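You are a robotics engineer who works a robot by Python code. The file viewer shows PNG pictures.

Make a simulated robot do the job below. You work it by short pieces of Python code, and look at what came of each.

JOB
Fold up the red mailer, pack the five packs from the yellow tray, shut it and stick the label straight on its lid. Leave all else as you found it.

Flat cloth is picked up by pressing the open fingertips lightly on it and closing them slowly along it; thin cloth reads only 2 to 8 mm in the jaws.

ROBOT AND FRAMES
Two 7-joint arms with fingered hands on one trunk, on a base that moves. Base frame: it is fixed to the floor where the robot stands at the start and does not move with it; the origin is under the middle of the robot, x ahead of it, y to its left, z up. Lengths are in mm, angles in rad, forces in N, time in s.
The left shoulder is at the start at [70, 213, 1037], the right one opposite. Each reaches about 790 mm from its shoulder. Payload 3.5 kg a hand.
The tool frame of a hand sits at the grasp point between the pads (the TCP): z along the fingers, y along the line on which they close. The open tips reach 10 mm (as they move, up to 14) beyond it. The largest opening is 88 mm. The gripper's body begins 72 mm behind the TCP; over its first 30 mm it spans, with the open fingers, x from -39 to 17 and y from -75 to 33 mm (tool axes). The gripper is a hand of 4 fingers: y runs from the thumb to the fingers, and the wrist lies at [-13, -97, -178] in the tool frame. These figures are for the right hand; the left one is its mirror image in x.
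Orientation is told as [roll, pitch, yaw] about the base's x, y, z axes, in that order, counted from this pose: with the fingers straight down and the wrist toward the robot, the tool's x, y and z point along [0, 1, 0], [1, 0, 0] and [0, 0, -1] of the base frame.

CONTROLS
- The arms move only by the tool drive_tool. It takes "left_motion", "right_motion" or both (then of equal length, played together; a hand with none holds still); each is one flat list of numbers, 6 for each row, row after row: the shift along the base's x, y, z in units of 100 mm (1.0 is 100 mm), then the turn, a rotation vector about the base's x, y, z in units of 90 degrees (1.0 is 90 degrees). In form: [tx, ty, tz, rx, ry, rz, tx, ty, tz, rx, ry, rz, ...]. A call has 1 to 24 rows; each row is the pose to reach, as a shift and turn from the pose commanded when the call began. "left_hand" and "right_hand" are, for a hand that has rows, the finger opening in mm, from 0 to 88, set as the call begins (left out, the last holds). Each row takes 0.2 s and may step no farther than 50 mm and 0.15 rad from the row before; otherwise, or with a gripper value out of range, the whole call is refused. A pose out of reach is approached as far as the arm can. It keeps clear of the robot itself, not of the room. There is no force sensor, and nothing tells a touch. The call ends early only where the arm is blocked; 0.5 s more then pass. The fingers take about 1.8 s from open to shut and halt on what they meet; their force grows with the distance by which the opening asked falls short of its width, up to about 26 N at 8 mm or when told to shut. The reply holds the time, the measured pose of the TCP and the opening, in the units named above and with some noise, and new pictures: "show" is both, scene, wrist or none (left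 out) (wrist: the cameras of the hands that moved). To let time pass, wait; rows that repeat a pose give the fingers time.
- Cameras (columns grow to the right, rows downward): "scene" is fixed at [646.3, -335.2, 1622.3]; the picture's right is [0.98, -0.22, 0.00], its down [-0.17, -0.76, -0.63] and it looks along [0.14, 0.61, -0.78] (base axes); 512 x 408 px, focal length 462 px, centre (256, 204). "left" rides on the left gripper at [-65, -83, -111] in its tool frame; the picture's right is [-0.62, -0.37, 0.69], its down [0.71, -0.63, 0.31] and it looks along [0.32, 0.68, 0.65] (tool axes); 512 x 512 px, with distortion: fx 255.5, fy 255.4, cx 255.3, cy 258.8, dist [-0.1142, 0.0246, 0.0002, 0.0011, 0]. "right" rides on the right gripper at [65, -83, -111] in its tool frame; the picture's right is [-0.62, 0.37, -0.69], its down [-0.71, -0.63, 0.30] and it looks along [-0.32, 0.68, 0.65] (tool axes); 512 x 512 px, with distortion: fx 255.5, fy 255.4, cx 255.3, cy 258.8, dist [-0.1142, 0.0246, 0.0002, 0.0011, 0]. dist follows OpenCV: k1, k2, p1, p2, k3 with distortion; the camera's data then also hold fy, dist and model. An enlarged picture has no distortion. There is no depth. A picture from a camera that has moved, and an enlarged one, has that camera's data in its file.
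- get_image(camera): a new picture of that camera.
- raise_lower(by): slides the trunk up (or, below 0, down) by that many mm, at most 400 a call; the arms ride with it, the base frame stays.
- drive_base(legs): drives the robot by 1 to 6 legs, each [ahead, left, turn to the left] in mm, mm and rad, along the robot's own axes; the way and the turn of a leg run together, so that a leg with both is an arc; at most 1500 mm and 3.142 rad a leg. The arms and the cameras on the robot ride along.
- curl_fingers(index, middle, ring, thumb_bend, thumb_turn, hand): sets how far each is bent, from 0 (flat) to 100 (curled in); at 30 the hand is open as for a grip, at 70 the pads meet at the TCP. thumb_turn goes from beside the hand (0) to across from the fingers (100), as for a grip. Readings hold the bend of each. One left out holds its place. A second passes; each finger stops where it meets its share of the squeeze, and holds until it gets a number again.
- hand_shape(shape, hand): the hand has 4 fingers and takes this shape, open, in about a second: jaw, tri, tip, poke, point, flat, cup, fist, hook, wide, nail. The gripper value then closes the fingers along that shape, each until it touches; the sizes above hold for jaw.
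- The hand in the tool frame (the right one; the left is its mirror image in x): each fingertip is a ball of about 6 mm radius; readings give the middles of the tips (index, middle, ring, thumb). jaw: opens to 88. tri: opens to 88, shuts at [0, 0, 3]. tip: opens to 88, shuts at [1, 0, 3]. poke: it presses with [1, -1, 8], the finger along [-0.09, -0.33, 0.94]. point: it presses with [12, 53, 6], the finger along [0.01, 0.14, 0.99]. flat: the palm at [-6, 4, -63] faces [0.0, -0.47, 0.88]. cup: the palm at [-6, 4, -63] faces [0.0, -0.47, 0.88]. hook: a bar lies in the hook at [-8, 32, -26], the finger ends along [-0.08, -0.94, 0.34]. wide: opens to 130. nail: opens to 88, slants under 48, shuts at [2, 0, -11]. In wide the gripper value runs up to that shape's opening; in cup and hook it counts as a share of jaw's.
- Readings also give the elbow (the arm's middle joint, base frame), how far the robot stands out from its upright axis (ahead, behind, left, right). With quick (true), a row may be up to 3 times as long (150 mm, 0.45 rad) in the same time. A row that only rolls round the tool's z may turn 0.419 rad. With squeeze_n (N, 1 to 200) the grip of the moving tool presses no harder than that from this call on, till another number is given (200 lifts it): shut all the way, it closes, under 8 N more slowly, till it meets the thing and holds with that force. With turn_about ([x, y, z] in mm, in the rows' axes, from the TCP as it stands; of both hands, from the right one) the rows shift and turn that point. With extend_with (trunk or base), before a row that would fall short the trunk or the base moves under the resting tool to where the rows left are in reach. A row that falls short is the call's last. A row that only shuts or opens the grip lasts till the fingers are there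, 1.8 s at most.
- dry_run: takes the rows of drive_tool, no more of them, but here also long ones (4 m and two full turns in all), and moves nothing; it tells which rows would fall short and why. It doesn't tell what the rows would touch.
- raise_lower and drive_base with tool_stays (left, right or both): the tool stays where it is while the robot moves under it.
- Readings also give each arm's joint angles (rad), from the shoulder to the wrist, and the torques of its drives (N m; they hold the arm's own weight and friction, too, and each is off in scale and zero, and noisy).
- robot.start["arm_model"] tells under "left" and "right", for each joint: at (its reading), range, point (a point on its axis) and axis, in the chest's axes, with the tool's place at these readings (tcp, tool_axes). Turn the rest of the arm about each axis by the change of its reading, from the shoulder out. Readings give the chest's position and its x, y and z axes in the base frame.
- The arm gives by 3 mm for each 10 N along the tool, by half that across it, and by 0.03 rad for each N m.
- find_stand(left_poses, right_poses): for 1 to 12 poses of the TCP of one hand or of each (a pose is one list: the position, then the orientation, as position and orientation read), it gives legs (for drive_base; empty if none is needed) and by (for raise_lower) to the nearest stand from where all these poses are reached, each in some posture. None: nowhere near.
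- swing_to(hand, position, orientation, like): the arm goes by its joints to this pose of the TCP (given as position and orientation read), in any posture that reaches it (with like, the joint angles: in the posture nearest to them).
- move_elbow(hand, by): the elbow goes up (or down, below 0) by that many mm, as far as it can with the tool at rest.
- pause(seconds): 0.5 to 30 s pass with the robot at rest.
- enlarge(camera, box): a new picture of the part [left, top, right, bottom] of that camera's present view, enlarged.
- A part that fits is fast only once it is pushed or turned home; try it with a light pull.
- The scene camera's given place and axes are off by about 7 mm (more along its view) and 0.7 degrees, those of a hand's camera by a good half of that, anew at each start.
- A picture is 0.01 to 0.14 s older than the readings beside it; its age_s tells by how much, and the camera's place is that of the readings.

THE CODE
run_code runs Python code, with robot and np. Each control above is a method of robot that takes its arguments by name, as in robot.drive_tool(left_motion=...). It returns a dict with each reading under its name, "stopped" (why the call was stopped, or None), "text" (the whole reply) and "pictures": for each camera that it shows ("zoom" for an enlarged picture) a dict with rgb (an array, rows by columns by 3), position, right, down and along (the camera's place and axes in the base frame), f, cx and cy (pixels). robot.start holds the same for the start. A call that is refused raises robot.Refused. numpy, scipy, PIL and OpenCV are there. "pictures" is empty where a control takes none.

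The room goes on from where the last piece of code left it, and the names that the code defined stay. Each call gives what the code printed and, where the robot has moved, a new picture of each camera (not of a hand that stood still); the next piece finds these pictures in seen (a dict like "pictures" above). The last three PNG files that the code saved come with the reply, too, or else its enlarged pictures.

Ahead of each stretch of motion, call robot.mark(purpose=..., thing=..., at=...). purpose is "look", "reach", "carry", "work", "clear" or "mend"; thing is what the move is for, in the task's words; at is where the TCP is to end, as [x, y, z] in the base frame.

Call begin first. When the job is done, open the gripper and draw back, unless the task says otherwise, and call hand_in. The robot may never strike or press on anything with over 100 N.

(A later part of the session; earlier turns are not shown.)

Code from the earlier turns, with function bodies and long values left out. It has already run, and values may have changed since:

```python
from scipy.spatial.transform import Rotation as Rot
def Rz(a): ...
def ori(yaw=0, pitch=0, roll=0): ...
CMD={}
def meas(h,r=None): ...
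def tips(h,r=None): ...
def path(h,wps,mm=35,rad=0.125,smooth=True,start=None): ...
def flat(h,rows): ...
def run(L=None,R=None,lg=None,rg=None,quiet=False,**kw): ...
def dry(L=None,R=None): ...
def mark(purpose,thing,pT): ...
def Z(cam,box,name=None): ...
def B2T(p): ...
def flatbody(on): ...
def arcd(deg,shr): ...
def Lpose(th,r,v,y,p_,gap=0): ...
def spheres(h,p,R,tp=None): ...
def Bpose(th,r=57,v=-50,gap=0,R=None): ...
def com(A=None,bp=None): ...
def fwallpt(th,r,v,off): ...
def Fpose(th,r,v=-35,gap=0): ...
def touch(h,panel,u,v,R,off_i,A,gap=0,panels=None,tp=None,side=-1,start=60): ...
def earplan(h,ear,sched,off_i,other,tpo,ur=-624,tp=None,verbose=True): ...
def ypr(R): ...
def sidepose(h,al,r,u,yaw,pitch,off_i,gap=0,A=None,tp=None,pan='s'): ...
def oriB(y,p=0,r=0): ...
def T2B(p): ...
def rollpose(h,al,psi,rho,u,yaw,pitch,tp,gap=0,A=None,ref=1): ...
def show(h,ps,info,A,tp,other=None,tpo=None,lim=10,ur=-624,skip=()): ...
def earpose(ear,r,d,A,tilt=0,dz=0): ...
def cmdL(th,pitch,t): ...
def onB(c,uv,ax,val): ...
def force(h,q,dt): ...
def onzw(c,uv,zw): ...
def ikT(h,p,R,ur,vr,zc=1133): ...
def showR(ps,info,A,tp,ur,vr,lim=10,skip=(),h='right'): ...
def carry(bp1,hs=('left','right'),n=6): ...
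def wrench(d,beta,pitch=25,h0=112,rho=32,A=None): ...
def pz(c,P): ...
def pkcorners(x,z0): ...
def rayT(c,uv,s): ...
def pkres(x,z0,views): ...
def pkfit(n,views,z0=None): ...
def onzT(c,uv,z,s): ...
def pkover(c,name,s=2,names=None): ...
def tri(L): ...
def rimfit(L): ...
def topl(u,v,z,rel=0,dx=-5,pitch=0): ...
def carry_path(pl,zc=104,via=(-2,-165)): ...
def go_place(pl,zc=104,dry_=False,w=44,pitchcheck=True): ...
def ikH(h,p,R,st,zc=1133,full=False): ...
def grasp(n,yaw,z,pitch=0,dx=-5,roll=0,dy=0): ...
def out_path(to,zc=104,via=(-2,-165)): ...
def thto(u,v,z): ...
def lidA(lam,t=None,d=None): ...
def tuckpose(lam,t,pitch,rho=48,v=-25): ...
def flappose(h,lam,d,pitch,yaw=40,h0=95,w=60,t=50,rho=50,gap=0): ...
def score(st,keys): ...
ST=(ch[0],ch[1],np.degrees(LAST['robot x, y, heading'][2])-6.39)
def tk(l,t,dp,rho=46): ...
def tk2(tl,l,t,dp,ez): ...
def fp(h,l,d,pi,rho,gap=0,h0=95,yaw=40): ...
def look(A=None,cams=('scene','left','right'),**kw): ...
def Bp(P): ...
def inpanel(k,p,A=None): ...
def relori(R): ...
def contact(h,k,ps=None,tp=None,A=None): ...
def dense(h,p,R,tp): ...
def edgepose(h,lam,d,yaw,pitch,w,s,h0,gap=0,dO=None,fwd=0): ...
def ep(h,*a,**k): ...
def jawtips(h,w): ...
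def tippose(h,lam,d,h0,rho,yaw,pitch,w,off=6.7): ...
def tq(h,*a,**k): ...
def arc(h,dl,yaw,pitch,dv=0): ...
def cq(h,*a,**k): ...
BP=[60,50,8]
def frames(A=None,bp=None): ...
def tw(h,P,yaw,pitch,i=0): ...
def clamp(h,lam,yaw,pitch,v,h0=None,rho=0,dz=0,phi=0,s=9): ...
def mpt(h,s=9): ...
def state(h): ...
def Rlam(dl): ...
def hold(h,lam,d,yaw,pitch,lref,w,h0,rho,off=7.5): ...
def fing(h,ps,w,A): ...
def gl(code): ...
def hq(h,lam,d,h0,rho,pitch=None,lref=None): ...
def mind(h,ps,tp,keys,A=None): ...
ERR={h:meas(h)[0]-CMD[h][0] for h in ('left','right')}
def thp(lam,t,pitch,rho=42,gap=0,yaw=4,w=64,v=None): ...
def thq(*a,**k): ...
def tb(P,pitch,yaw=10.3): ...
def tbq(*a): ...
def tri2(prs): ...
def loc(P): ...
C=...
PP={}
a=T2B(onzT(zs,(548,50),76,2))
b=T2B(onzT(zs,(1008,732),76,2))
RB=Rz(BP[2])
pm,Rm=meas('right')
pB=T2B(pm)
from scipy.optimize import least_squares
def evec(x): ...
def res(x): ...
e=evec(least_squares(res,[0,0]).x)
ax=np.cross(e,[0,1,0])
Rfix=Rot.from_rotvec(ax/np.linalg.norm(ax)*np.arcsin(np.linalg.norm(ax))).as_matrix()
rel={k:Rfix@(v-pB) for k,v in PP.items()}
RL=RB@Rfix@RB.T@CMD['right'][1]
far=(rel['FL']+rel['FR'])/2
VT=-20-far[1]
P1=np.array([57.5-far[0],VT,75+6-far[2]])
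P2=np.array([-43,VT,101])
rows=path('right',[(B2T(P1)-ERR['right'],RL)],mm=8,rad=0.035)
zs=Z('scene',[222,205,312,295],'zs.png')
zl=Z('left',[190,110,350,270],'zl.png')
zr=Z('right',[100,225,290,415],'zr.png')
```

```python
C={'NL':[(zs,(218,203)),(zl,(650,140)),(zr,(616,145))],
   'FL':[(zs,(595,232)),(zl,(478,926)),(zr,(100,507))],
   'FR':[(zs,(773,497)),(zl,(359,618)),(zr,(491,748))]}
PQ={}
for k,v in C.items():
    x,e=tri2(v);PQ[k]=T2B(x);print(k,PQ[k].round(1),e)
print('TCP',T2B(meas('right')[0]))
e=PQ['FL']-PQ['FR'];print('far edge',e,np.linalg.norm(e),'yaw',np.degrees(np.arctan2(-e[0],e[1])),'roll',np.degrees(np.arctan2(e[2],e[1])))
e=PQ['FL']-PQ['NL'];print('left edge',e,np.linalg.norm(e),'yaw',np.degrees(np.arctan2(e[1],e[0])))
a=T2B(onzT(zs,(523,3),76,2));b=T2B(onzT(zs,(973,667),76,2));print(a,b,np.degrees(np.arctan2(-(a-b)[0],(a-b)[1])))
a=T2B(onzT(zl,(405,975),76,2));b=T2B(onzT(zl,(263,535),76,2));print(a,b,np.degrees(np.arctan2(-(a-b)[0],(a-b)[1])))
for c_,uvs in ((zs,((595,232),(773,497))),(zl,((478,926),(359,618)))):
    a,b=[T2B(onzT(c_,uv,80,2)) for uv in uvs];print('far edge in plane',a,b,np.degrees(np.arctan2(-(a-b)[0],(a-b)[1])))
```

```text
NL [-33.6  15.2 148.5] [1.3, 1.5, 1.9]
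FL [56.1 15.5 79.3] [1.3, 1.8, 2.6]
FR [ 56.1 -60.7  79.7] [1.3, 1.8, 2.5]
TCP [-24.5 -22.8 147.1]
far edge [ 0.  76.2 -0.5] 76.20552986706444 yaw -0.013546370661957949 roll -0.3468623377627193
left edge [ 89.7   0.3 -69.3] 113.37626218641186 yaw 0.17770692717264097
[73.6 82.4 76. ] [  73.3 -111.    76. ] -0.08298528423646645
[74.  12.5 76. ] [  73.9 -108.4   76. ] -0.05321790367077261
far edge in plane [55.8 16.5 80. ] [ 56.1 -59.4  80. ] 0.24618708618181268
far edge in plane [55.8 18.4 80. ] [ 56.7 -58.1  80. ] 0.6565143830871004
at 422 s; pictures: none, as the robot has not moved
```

```python
ERR['right']=np.array([0.8,0.8,2.0]);ERR['left']=np.array([-2.4,1.2,0])
W=[(-24,-20.6,144),(-28,-20.6,137.5),(-33,-20.6,130),(-37,-20.6,122.5),(-40,-20.6,115),(-42,-20.6,108),(-43.5,-20.6,102)]
Rrows=[(B2T(P)-ERR['right'],RL) for P in W]
RP=oriB(-80,0)
Lrows=path('left',[(B2T([38,30,120])-ERR['left'],RP),(B2T([29,-20,101])-ERR['left'],RP)],mm=15)
print(len(Lrows))
Rrows=Rrows+[Rrows[-1]]*(len(Lrows)-len(Rrows))
r_=robot.dry_run(left_motion=flat('left',Lrows),right_motion=flat('right',Rrows));print(r_['text'][:200])
if 'every row is in reach' in r_['text']:
    mark('carry','label',B2T(W[-1]))
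    run(L=Lrows,R=Rrows)
    zs=Z('scene',[212,205,312,305],'zs.png')
    zl=Z('left',[150,110,450,410],'zl.png')
    zr=Z('right',[90,200,340,450],'zr.png')
```

```text
8
every row is in reach
left fingertips at the last pose, as now bent (base frame): [[794.0, 100.0, 879.0], [806.0, 106.0, 879.0], [818.0, 112.0, 882.0], [773.0, 154.0, 879.0]]
right fingertips at the l
left p [ 94.4  27.7 101.7] err [-1.9  1.2  0.7] aerr 0.2 w 44.5 q [1.77, 0.11, 0.61, 0.78, 0.01, -0.81, -1.27]
   tips [[99.1, 0.1, 99.1], [111.7, 4.6, 98.4], [125.9, 8.9, 101.5], [85.4, 55.7, 98.5]] bend [50.0, 50.0, 50.0, 51.0, 100.0]
right p [ 20.5  13.7 102.5] err [-1.1 -1.6  2.5] aerr 0.6 w 0.0 q [0.7, 0.1, 1.56, 1.34, -1.34, 0.4, -2.63]
   tips [[23.5, 20.8, 103.7], [25.5, 5.1, 103.8], [-28.6, -14.6, 119.8], [19.7, 13.8, 95.7]] bend [71.0, 71.0, 100.0, 69.0, 100.0]
at 424 s; pictures: scene, right, left, zs.png, zl.png, zr.png
```

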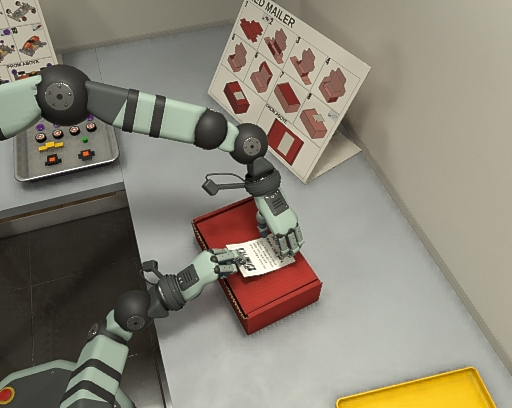

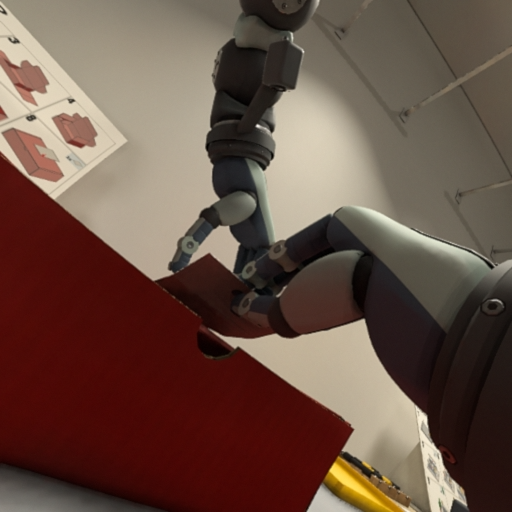

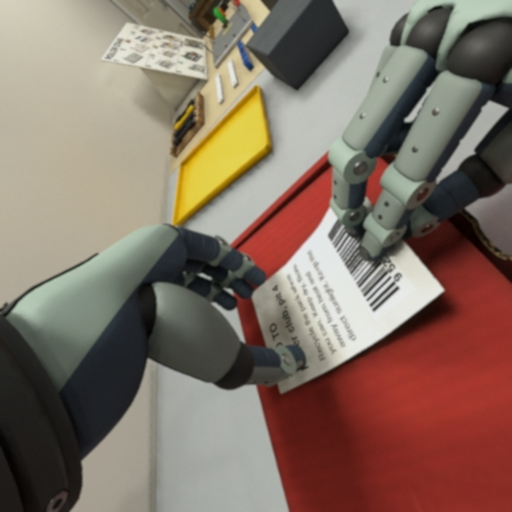

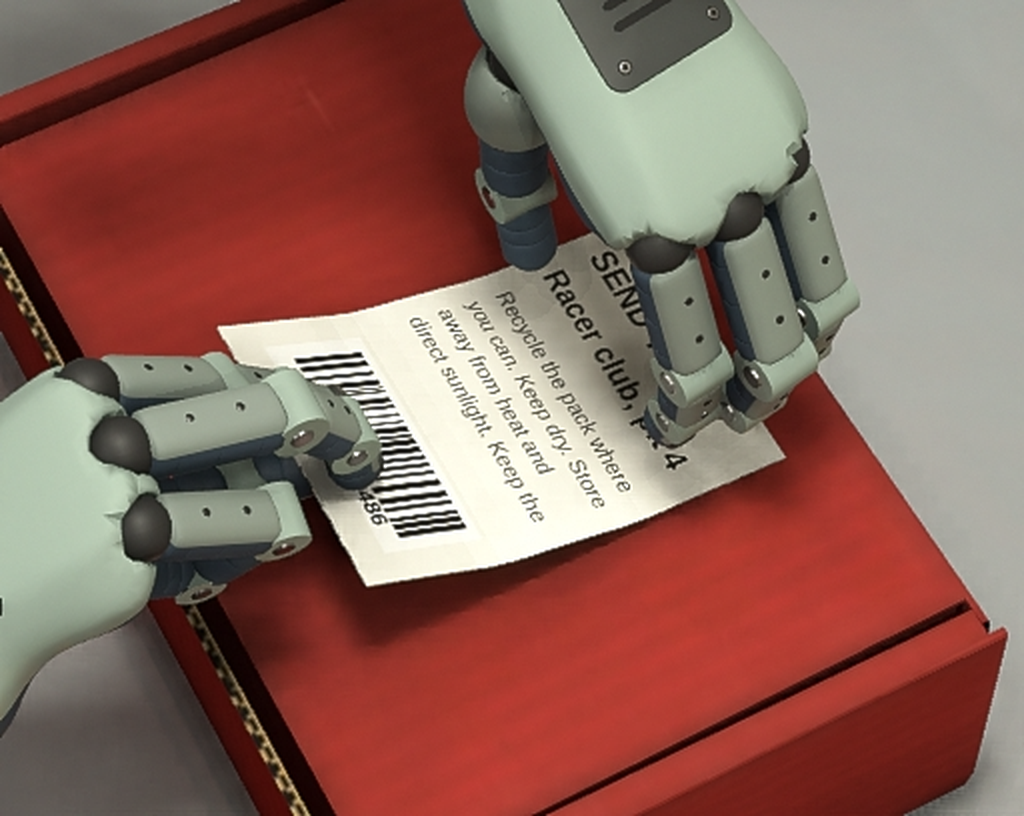

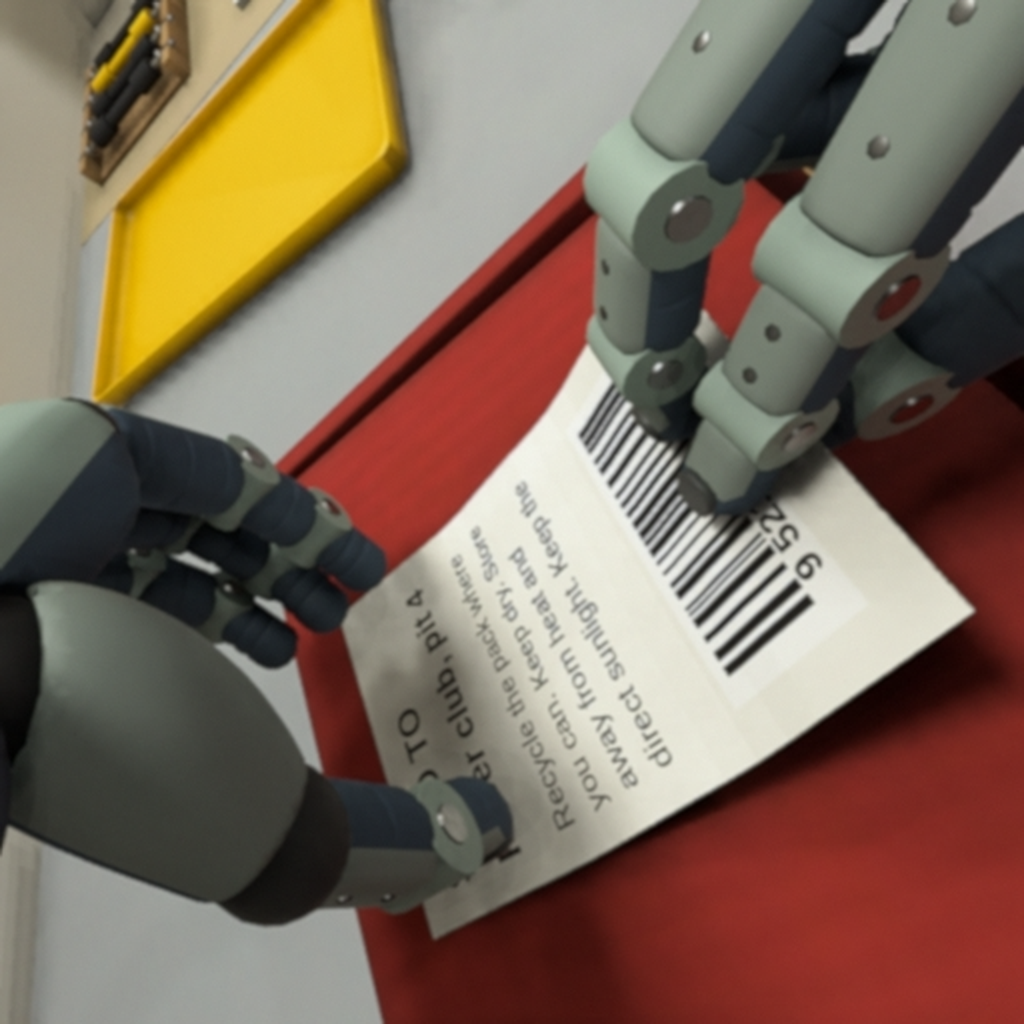

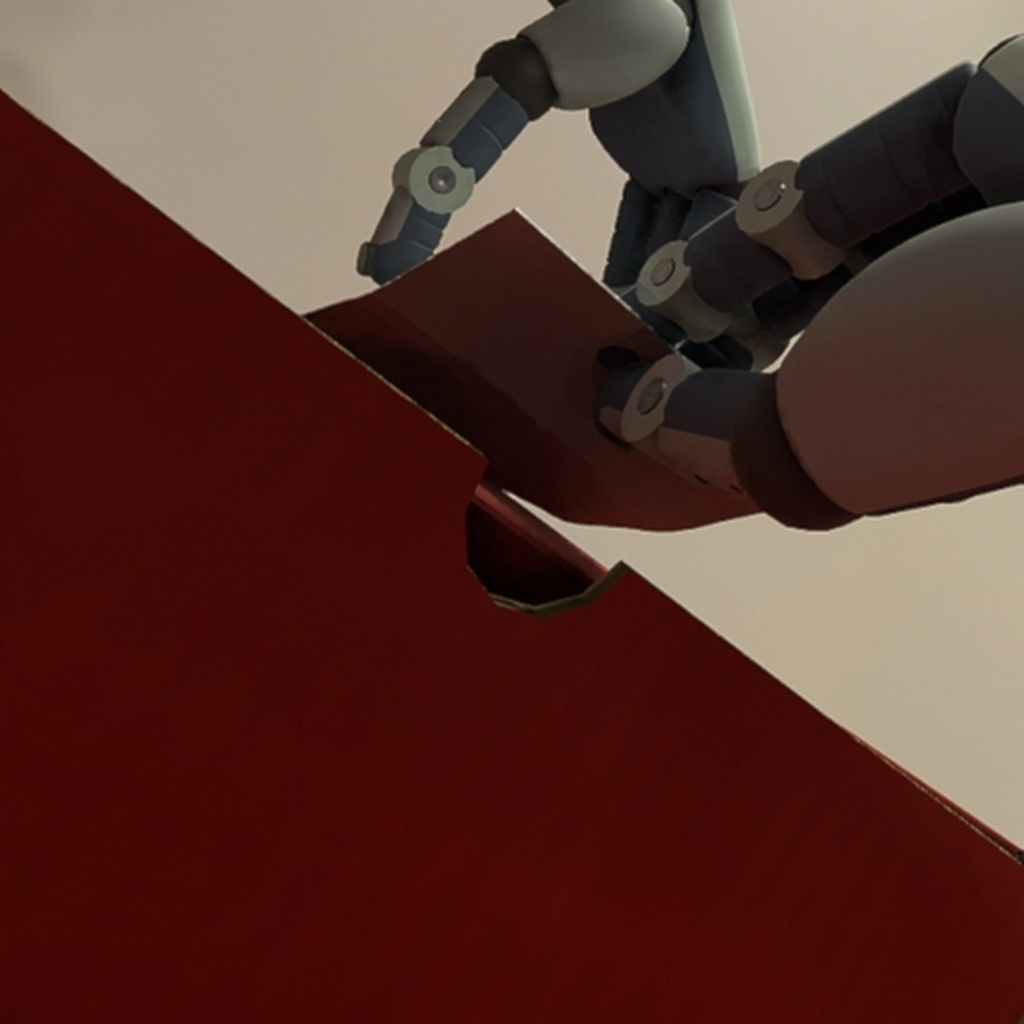

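```python
for k,v in {'NL':[(zs,(218,326)),(zl,(976,611)),(zr,(516,208))],'FR':[(zs,(787,458)),(zl,(342,625))]}.items():
    x,e=tri2(v);print(k,T2B(x).round(1),e)
FL=T2B(onzT(zl,(435,940),75.5,2));FR=T2B(onzT(zl,(342,625),75.5,2));print(FL,FR,np.linalg.norm(FL-FR),np.degrees(np.arctan2(-(FL-FR)[0],(FL-FR)[1])))
a=T2B(onzT(zl,(382,1015),76,2));b=T2B(onzT(zl,(299,680),76,2));print('hinge',a,b,np.degrees(np.arctan2(-(a-b)[0],(a-b)[1])))
print('scene FR',T2B(onzT(zs,(787,458),75.5,2)),'NR',T2B(onzT(zs,(367,586),104,2)),'NL',T2B(onzT(zs,(218,326),104,2)))
print([T2B(t).round(1) for t in tips('left')],T2B(meas('right')[0]))
```

```text
NL [-53.6  17.2 104.1] [1.1, 2.2, 2.0]
FR [ 58.1 -57.3  71.1] [0.4, 0.4]
[54.6 20.  75.5] [ 55.2 -54.1  75.5] 74.06663627454452 0.4955247067693372
hinge [72.1 28.  76. ] [ 73.3 -48.3  76. ] 0.8637826155004454
scene FR [ 56.2 -59.6  75.5] NR [-52.4 -59.3 104. ] NL [-52.5  17.  104. ]
[array([ 29.9, -48.1,  99.1]), array([ 43.1, -45.6,  98.4]), array([ 57.7, -43.4, 101.5]), array([24.8,  9. , 98.5])] [-45.7 -22.7 102.5]
at 424 s; pictures: none, as the robot has not moved
```

```python
ERR['left']=np.array([-1.9,1.2,0.7])
Lrows=[(B2T([29.5,-21,z])-ERR['left'],RP) for z in (94,88,84,81,79)]
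mark('work','label',B2T([29.5,-21,80]))
run(L=Lrows)
zs=Z('scene',[212,205,312,305],'zs.png')
zl=Z('left',[170,130,470,430],'zl.png')
zr=Z('right',[90,200,340,450],'zr.png')
```

```text
left p [94.5 25.7 83.1] err [-2.   0.1  4.8] aerr 0.4 w 45.0 q [1.72, 0.09, 0.61, 0.74, -0.01, -0.8, -1.28]
   tips [[99.1, -2.0, 80.7], [111.8, 2.5, 80.0], [125.9, 6.9, 83.1], [85.5, 53.7, 79.7]] bend [50.0, 51.0, 50.0, 49.0, 100.0]
at 425 s; pictures: scene, left, zs.png, zl.png, zr.png
```

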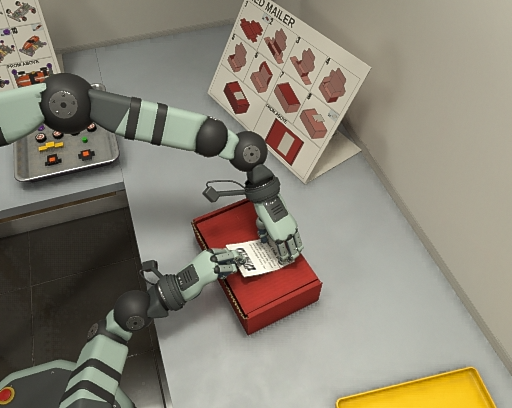

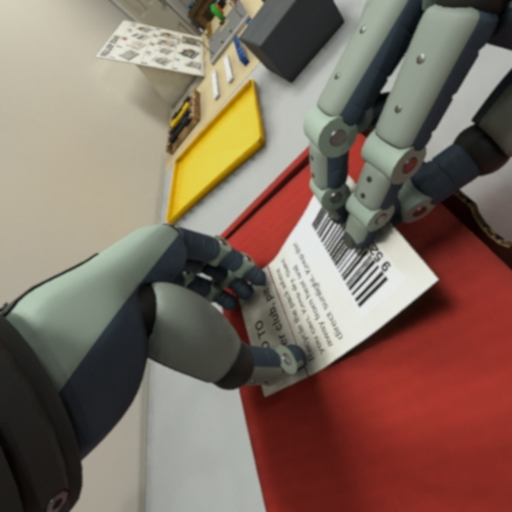

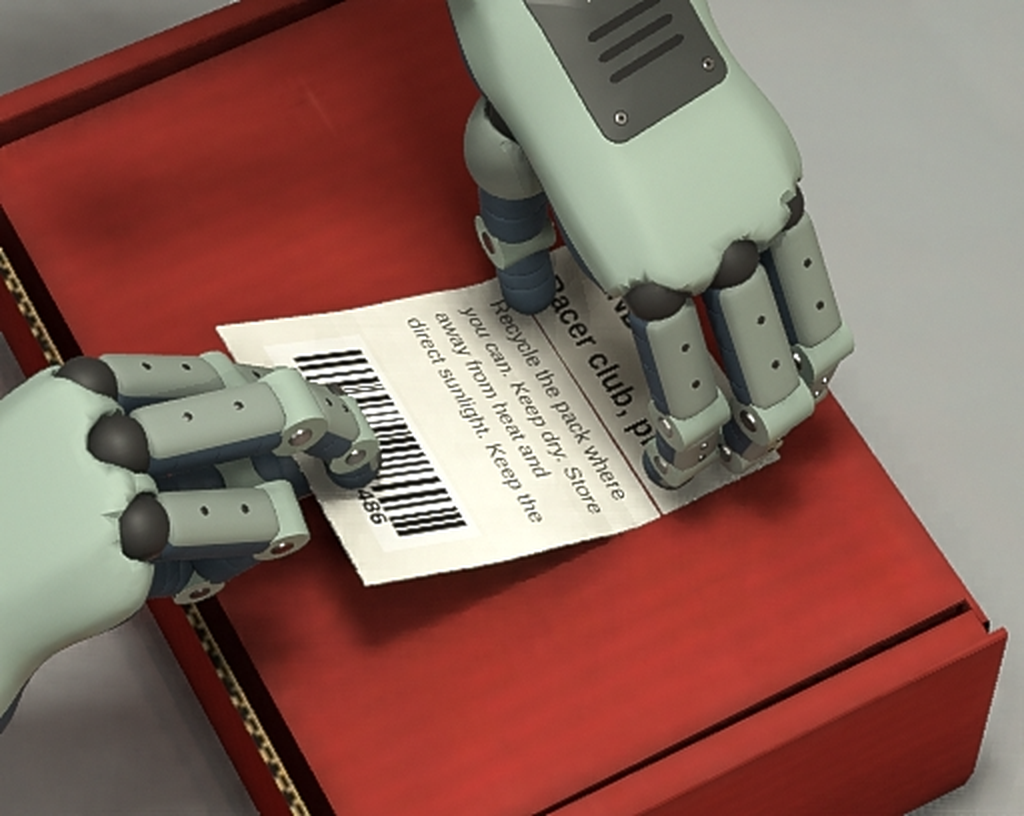

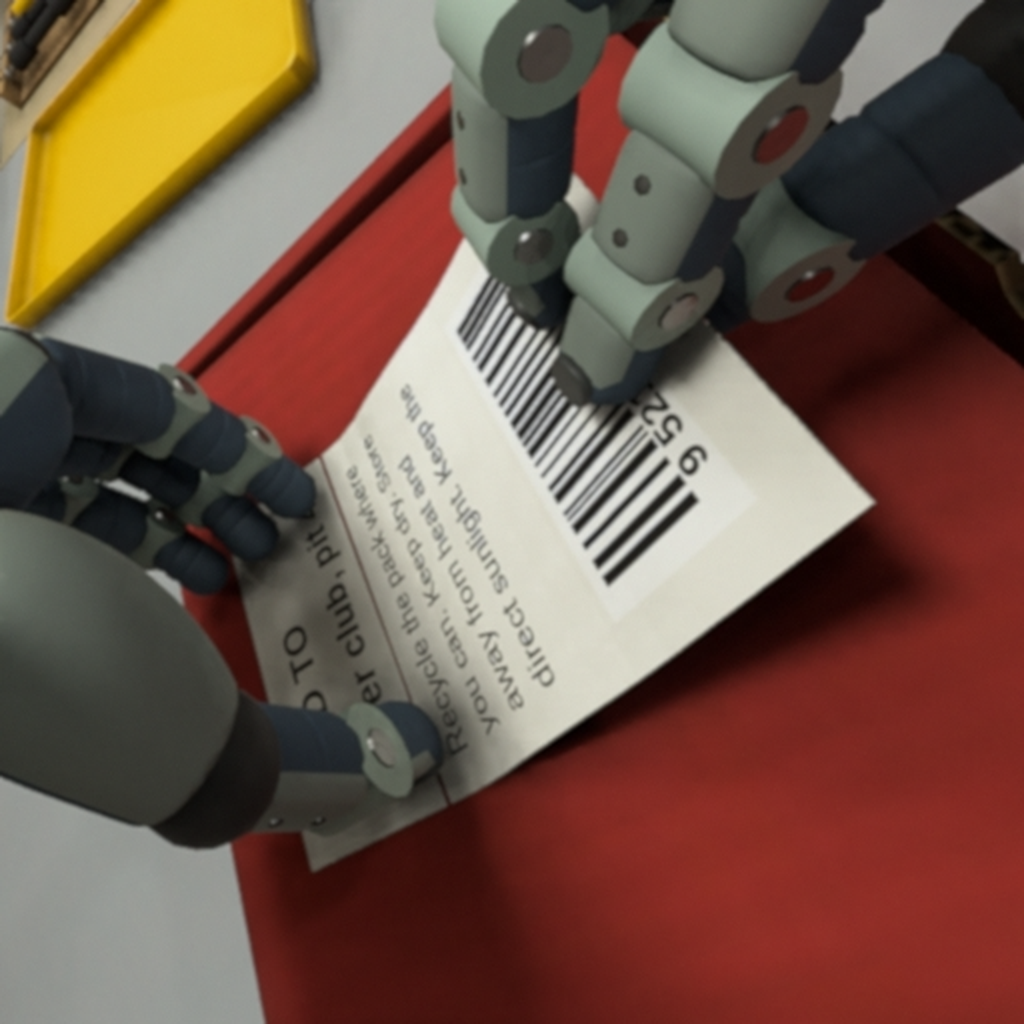

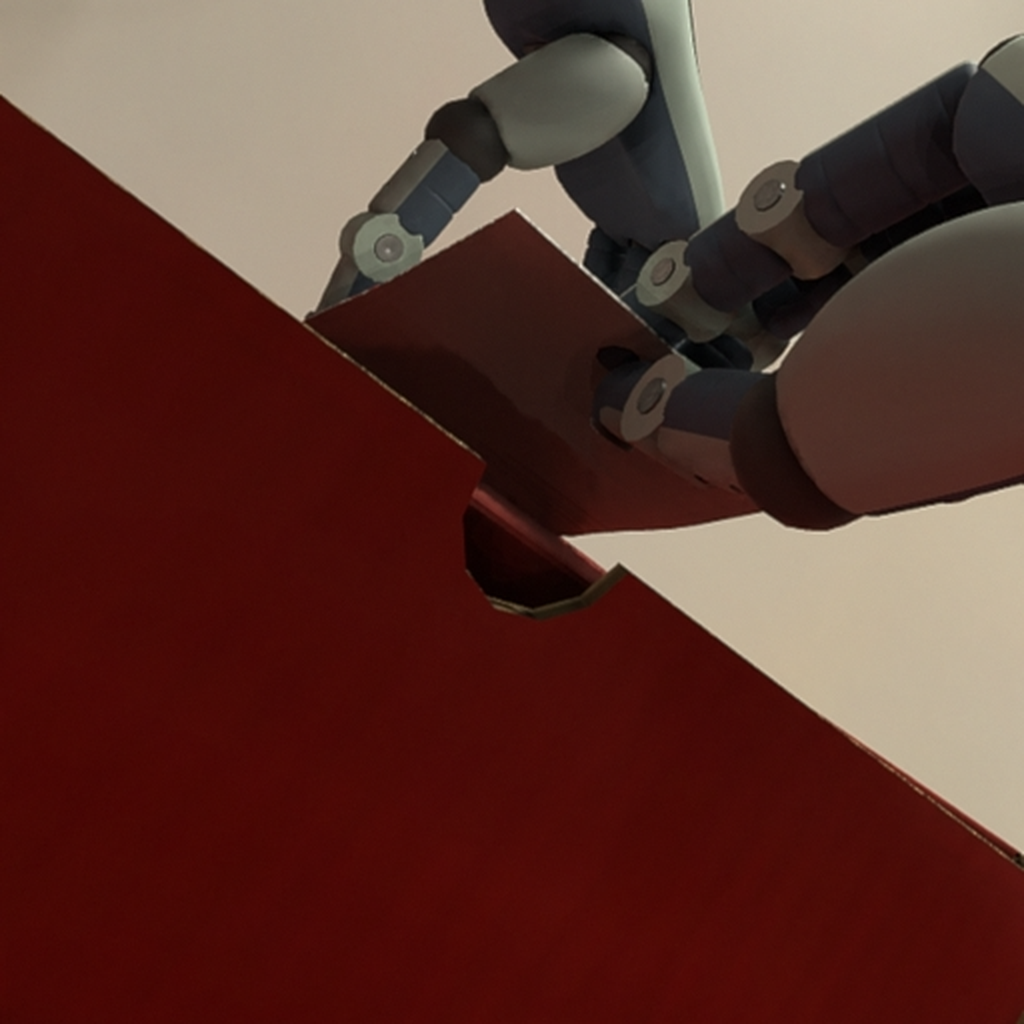

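```python
p0,Rr=CMD['right']
wps=[(p0+RB@np.array([-14,0,1]),Rr),(p0+RB@np.array([-34,-1,5]),Rr),(p0+RB@np.array([-62,-30,32]),oriB(0,62)),((-40,-190,185),ori(10,50))]
Rrows=path('right',wps[:2],mm=10)
Rrows+=path('right',wps[2:],mm=30,start=Rrows[-1])
r_=robot.dry_run(right_motion=flat('right',Rrows));print(len(Rrows),r_['text'][:200])
print([ikH('right',p_,R_,ST,1128) for p_,R_ in Rrows[::2]+Rrows[-1:]])
if 'every row is in reach' in r_['text']:
    mark('clear','label',Rrows[-1][0])
    run(R=[CMD['right']],rg=15)
    run(R=Rrows)
    zs=Z('scene',[212,205,312,305],'zs.png')
    zl=Z('left',[170,130,470,430],'zl.png')
```

```text
12 every row is in reach
right fingertips at the last pose, as now bent (base frame): [[678.0, -95.0, 967.0], [684.0, -109.0, 969.0], [641.0, -137.0, 1000.0], [674.0, -104.0, 961.0]]
['0/0.23', '0/0.17', '0/0.13', '0/0.19', '0/0.29', '0/0.21', '0/0.20']
right p [ 20.9  14.  102.3] err [-0.6 -1.2  2.3] aerr 0.6 w 17.1 q [0.7, 0.1, 1.56, 1.33, -1.33, 0.4, -2.62]
   tips [[29.4, 21.4, 112.8], [29.6, 7.5, 112.5], [-21.5, -12.5, 113.3], [15.7, 15.1, 87.4]] bend [63.0, 63.0, 95.0, 61.0, 100.0]
right p [ -40.6 -190.3  187.2] err [-0.6 -0.3  2.2] aerr 0.5 w 15.5 q [0.81, 1.07, 1.72, 2.32, -0.83, 0.78, -2.44]
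   tips [[-30.6, -181.1, 194.2], [-28.9, -194.8, 195.3], [-75.6, -218.3, 211.9], [-48.3, -191.2, 174.3]] bend [63.0, 63.0, 95.0, 62.0, 100.0]
at 431 s; pictures: scene, right, zs.png, zl.png
```

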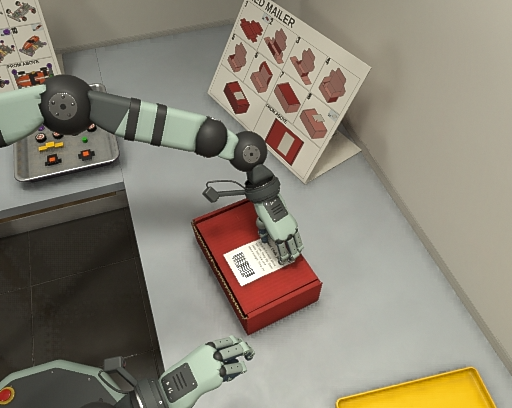

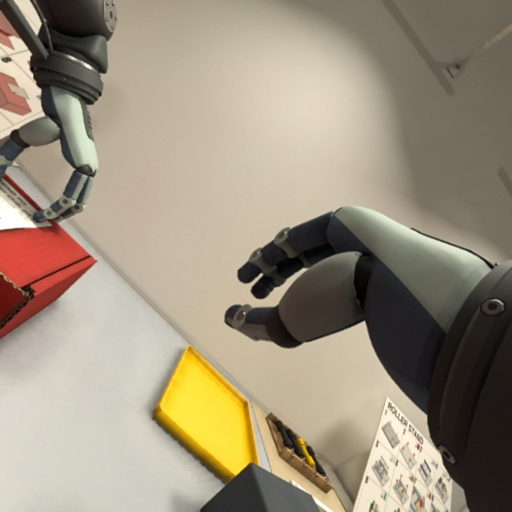

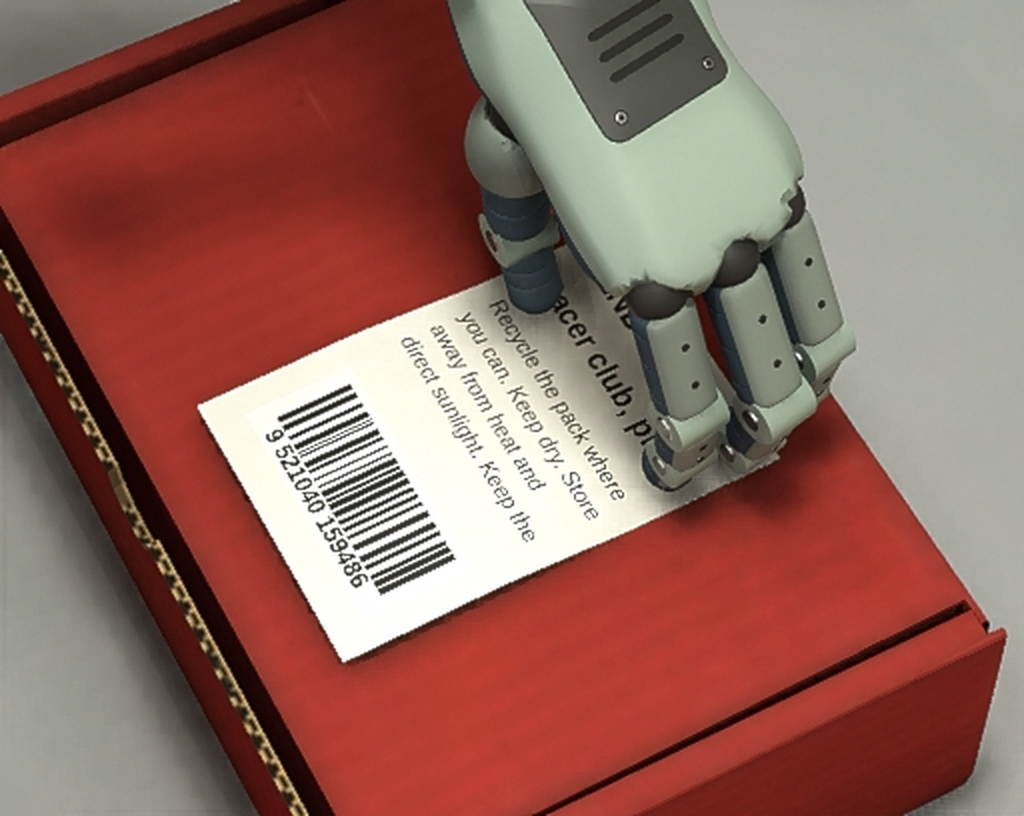

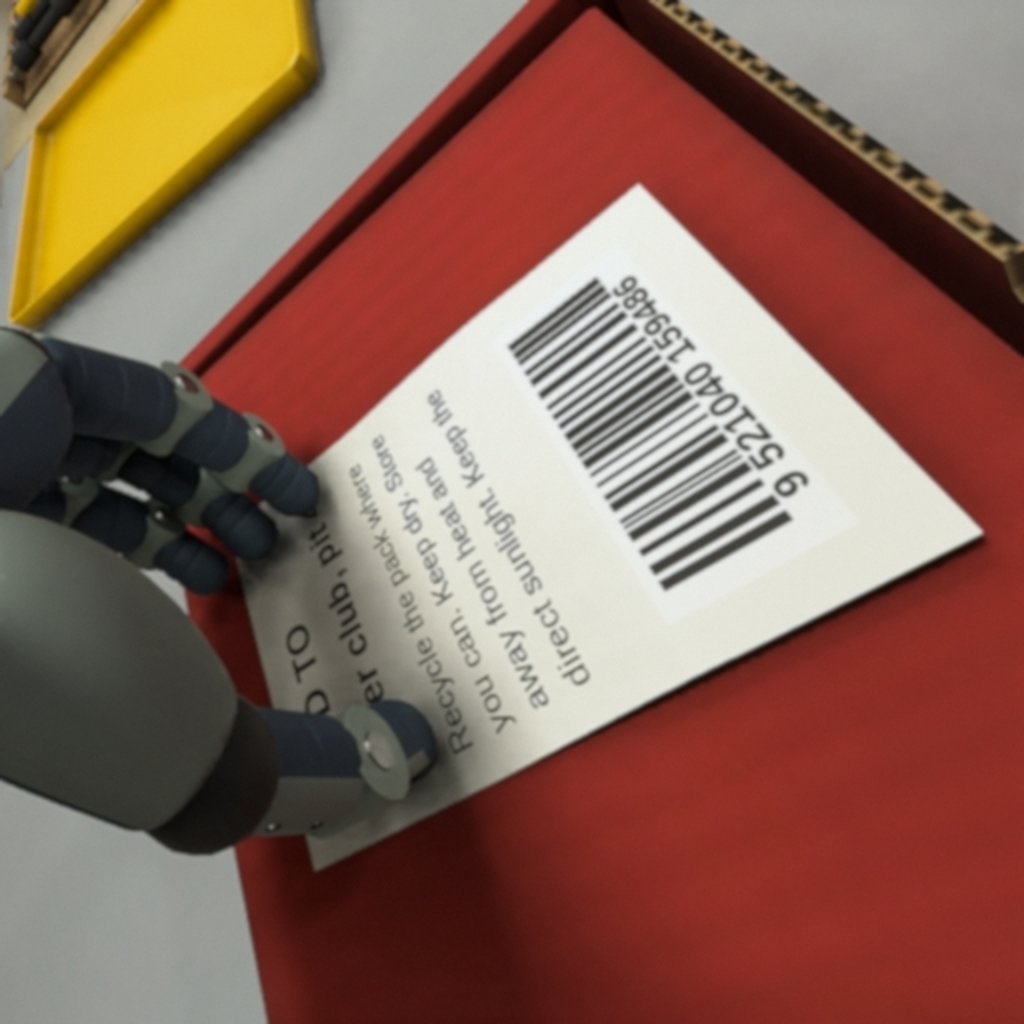

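```python
def dab(u0,u1,z0,z1):
    W=[(u0,z0+8),(u0-4,z0+16),((u0+u1)/2,z0+19),(u1+3,z1+19),(u1,z1+12),(u1,z1+6),(u1,z1+2.5),(u1,z1)]
    return [(B2T([u,-21,z])-ERR['left'],RP) for u,z in W]
mark('work','label',B2T([-5,-21,80]))
run(L=dab(29.5,-5,79,77.5))
zs=Z('scene',[212,205,312,305],'zs.png')
zl=Z('left',[150,130,450,430],'zl.png')
```

```text
left p [59.  19.  82.4] err [-3.3 -1.3  5.6] aerr 0.5 w 44.0 q [1.82, 0.18, 0.65, 1.06, 0.06, -0.62, -1.33]
   tips [[62.7, -9.0, 79.4], [75.7, -3.9, 79.6], [90.4, 0.1, 82.5], [50.0, 46.6, 80.0]] bend [50.0, 51.0, 50.0, 50.0, 100.0]
at 433 s; pictures: scene, left, zs.png, zl.png
```

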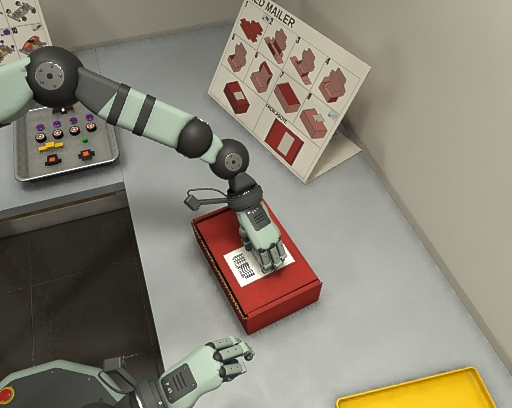

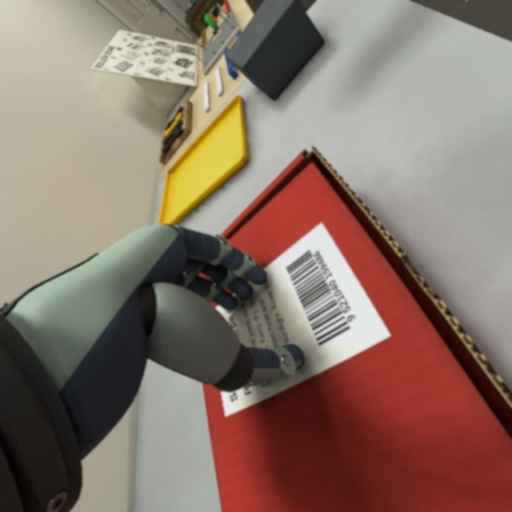

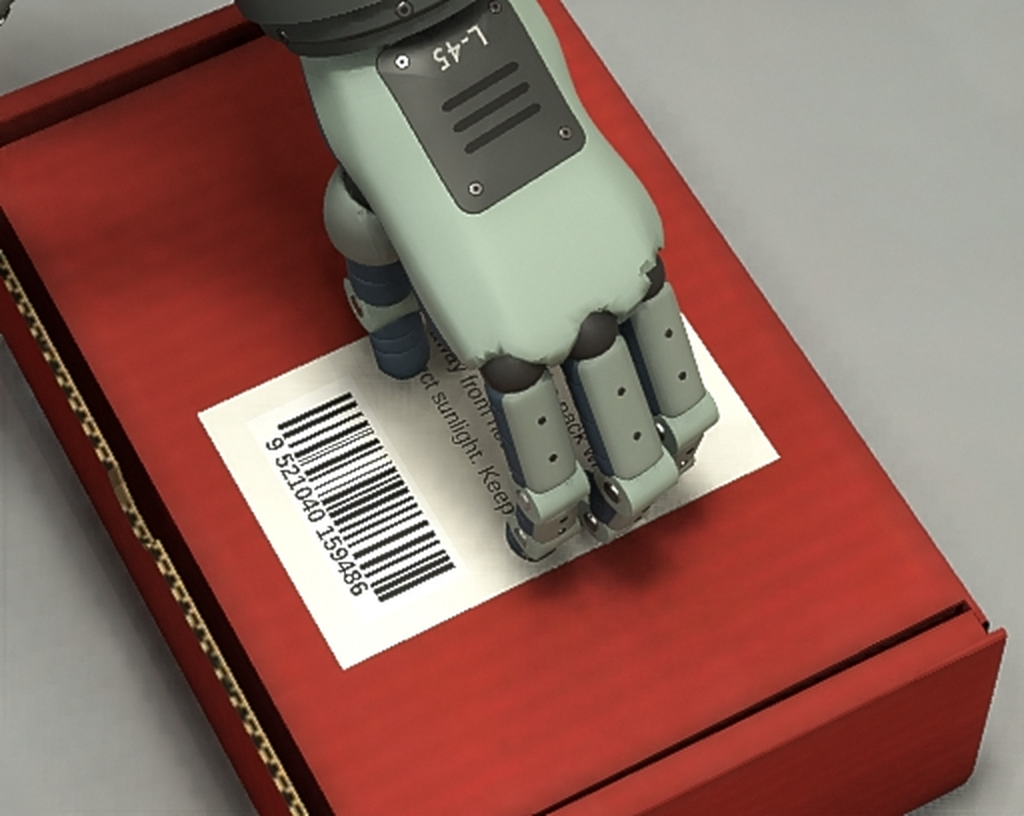

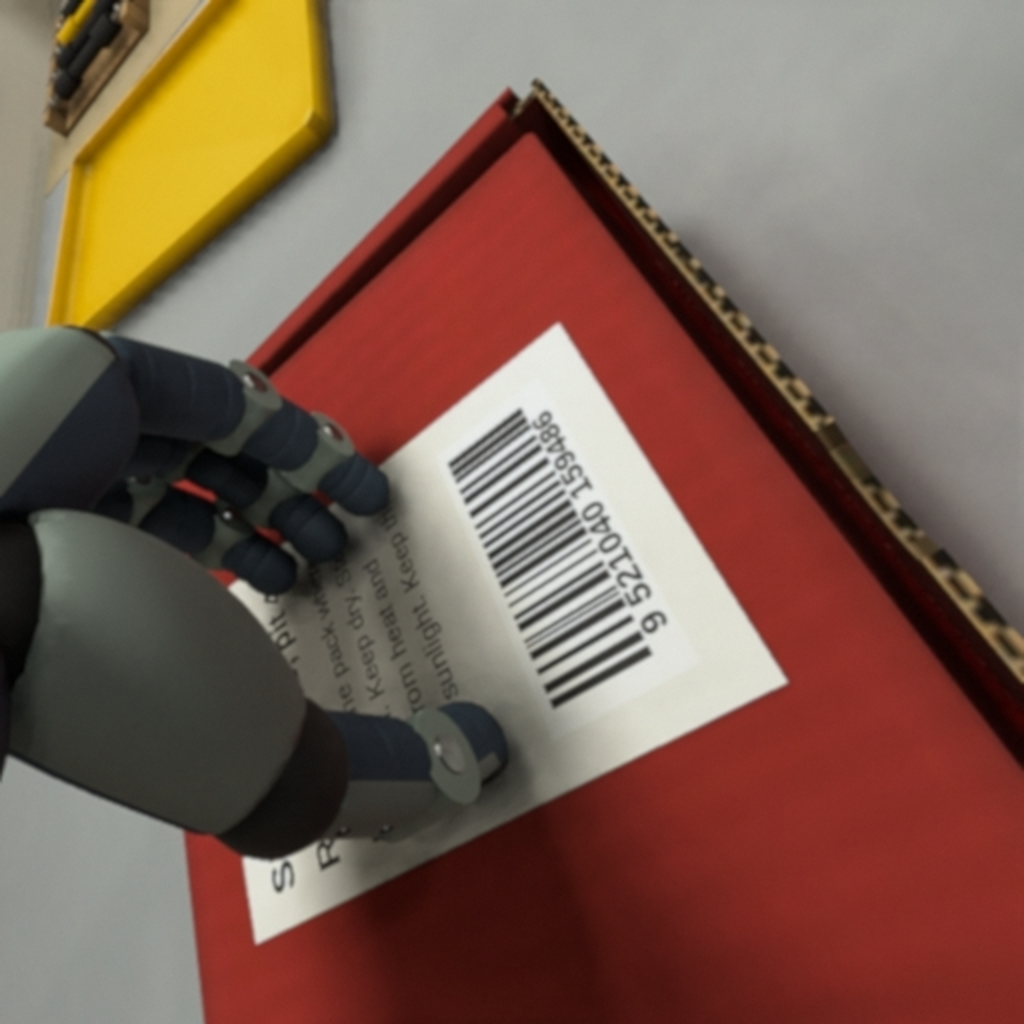

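```python
ERR['left']=np.array([-3.0,-1.0,0.7])
mark('work','label',B2T([-41,-21,79]))
run(L=dab(-6.2,-41,77.5,76))
zs=Z('scene',[212,205,312,305],'zs.png')
zl=Z('left',[150,130,450,430],'zl.png')
```

```text
left p [25.1 16.9 81.1] err [-2.7 -0.2  5.8] aerr 0.6 w 44.3 q [1.9, 0.24, 0.64, 1.29, 0.06, -0.48, -1.32]
   tips [[28.8, -11.1, 78.2], [42.3, -6.7, 78.9], [56.6, -2.0, 81.2], [16.1, 44.4, 78.6]] bend [50.0, 50.0, 50.0, 50.0, 100.0]
at 434 s; pictures: scene, left, zs.png, zl.png
```

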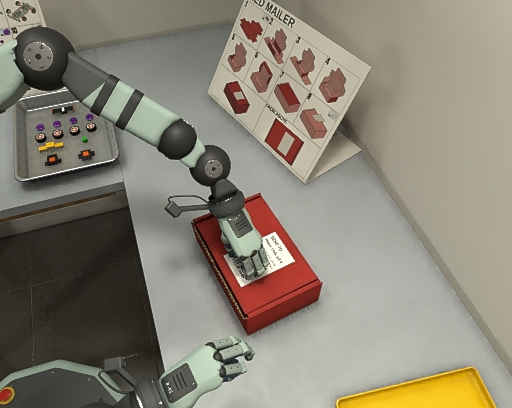

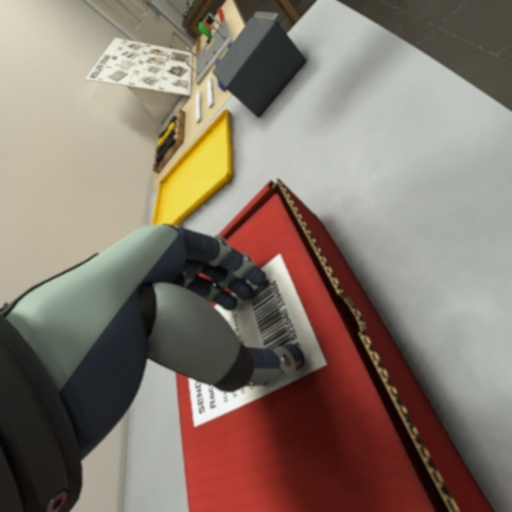

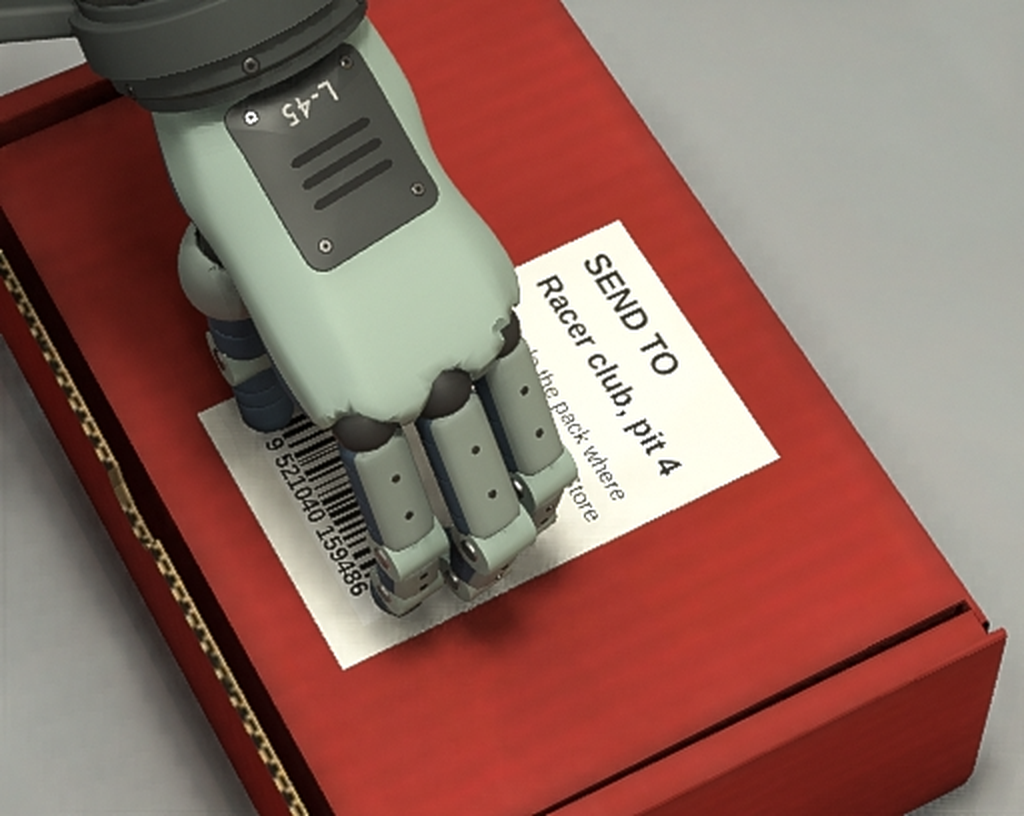

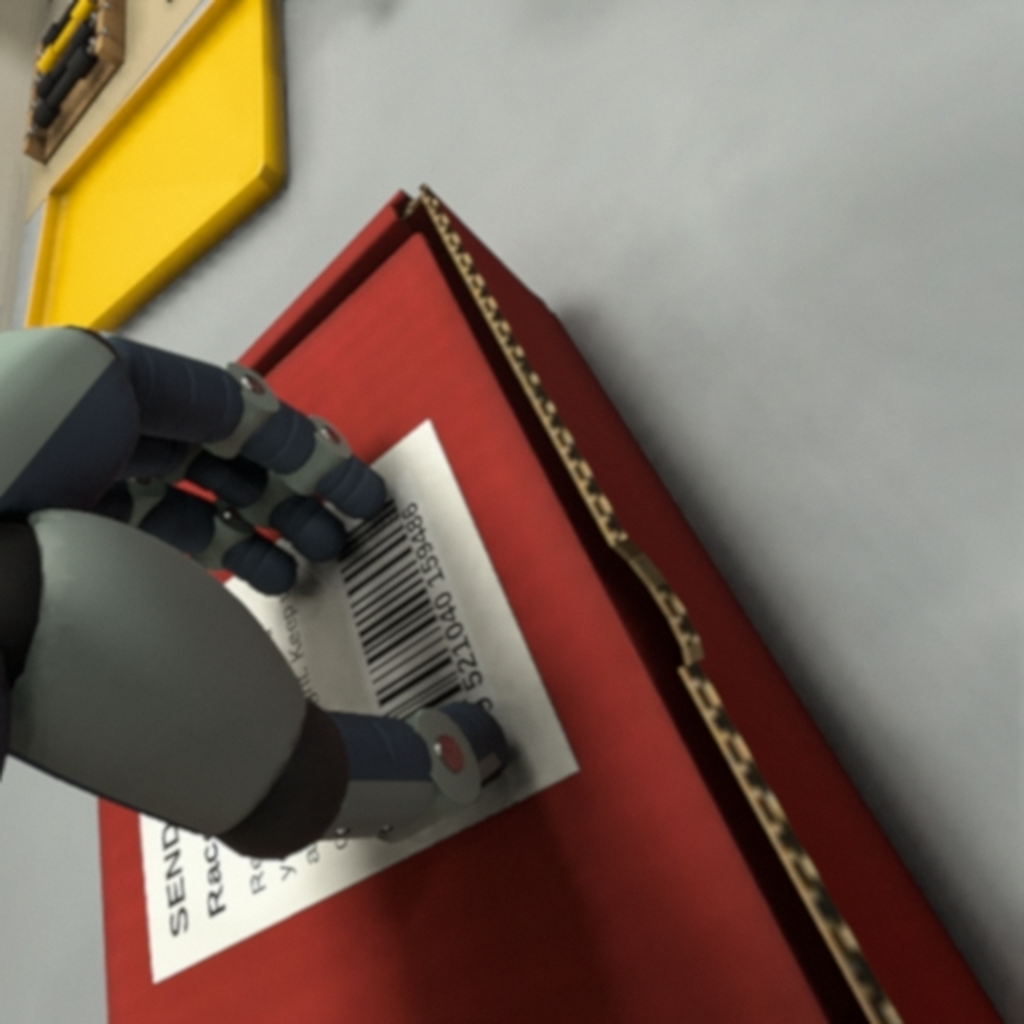

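```python
pl,Rl=CMD['left']
Lrows=[(pl+[0,0,8],Rl),(pl+[0,0,22],Rl)]
Lrows+=path('left',[(B2T([-48,10,140]),oriB(-76,3)),(B2T([-70,115,195]),oriB(-62,10))],mm=30,start=Lrows[-1])
Rrows=[CMD['right']]*len(Lrows)
r_=robot.dry_run(left_motion=flat('left',Lrows));print(len(Lrows),r_['text'][:200])
if 'every row is in reach' in r_['text']:
    mark('clear','label',Lrows[-1][0])
    run(L=Lrows,R=Rrows,rg=60)
    zs=Z('scene',[180,180,340,340],'zs.png')
    zl=Z('left',[150,90,470,410],'zl.png')
    zr=Z('right',[0,130,220,350],'zr.png')
```

```text
8 every row is in reach
left fingertips at the last pose, as now bent (base frame): [[668.0, 209.0, 978.0], [678.0, 218.0, 978.0], [688.0, 228.0, 981.0], [633.0, 253.0, 969.0]]
left p [-29.6 148.9 195.7] err [-5.1  2.8  0.7] aerr 0.2 w 43.7 q [2.4, 0.8, 0.52, 1.88, 0.17, -0.28, -1.29]
   tips [[-17.3, 123.3, 197.3], [-5.1, 131.3, 196.7], [5.9, 141.0, 200.3], [-46.2, 171.6, 188.5]] bend [50.0, 49.0, 50.0, 50.0, 100.0]
right p [ -41.  -187.3  188.7] err [-1.   2.7  3.7] aerr 0.5 w 60.2 q [0.8, 1.07, 1.72, 2.32, -0.84, 0.78, -2.45]
   tips [[-16.8, -174.4, 213.6], [-14.6, -190.5, 214.8], [-76.1, -215.3, 213.4], [-62.7, -191.6, 158.8]] bend [42.0, 43.0, 95.0, 43.0, 99.0]
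at 437 s; pictures: scene, right, left, zs.png, zl.png, zr.png
```

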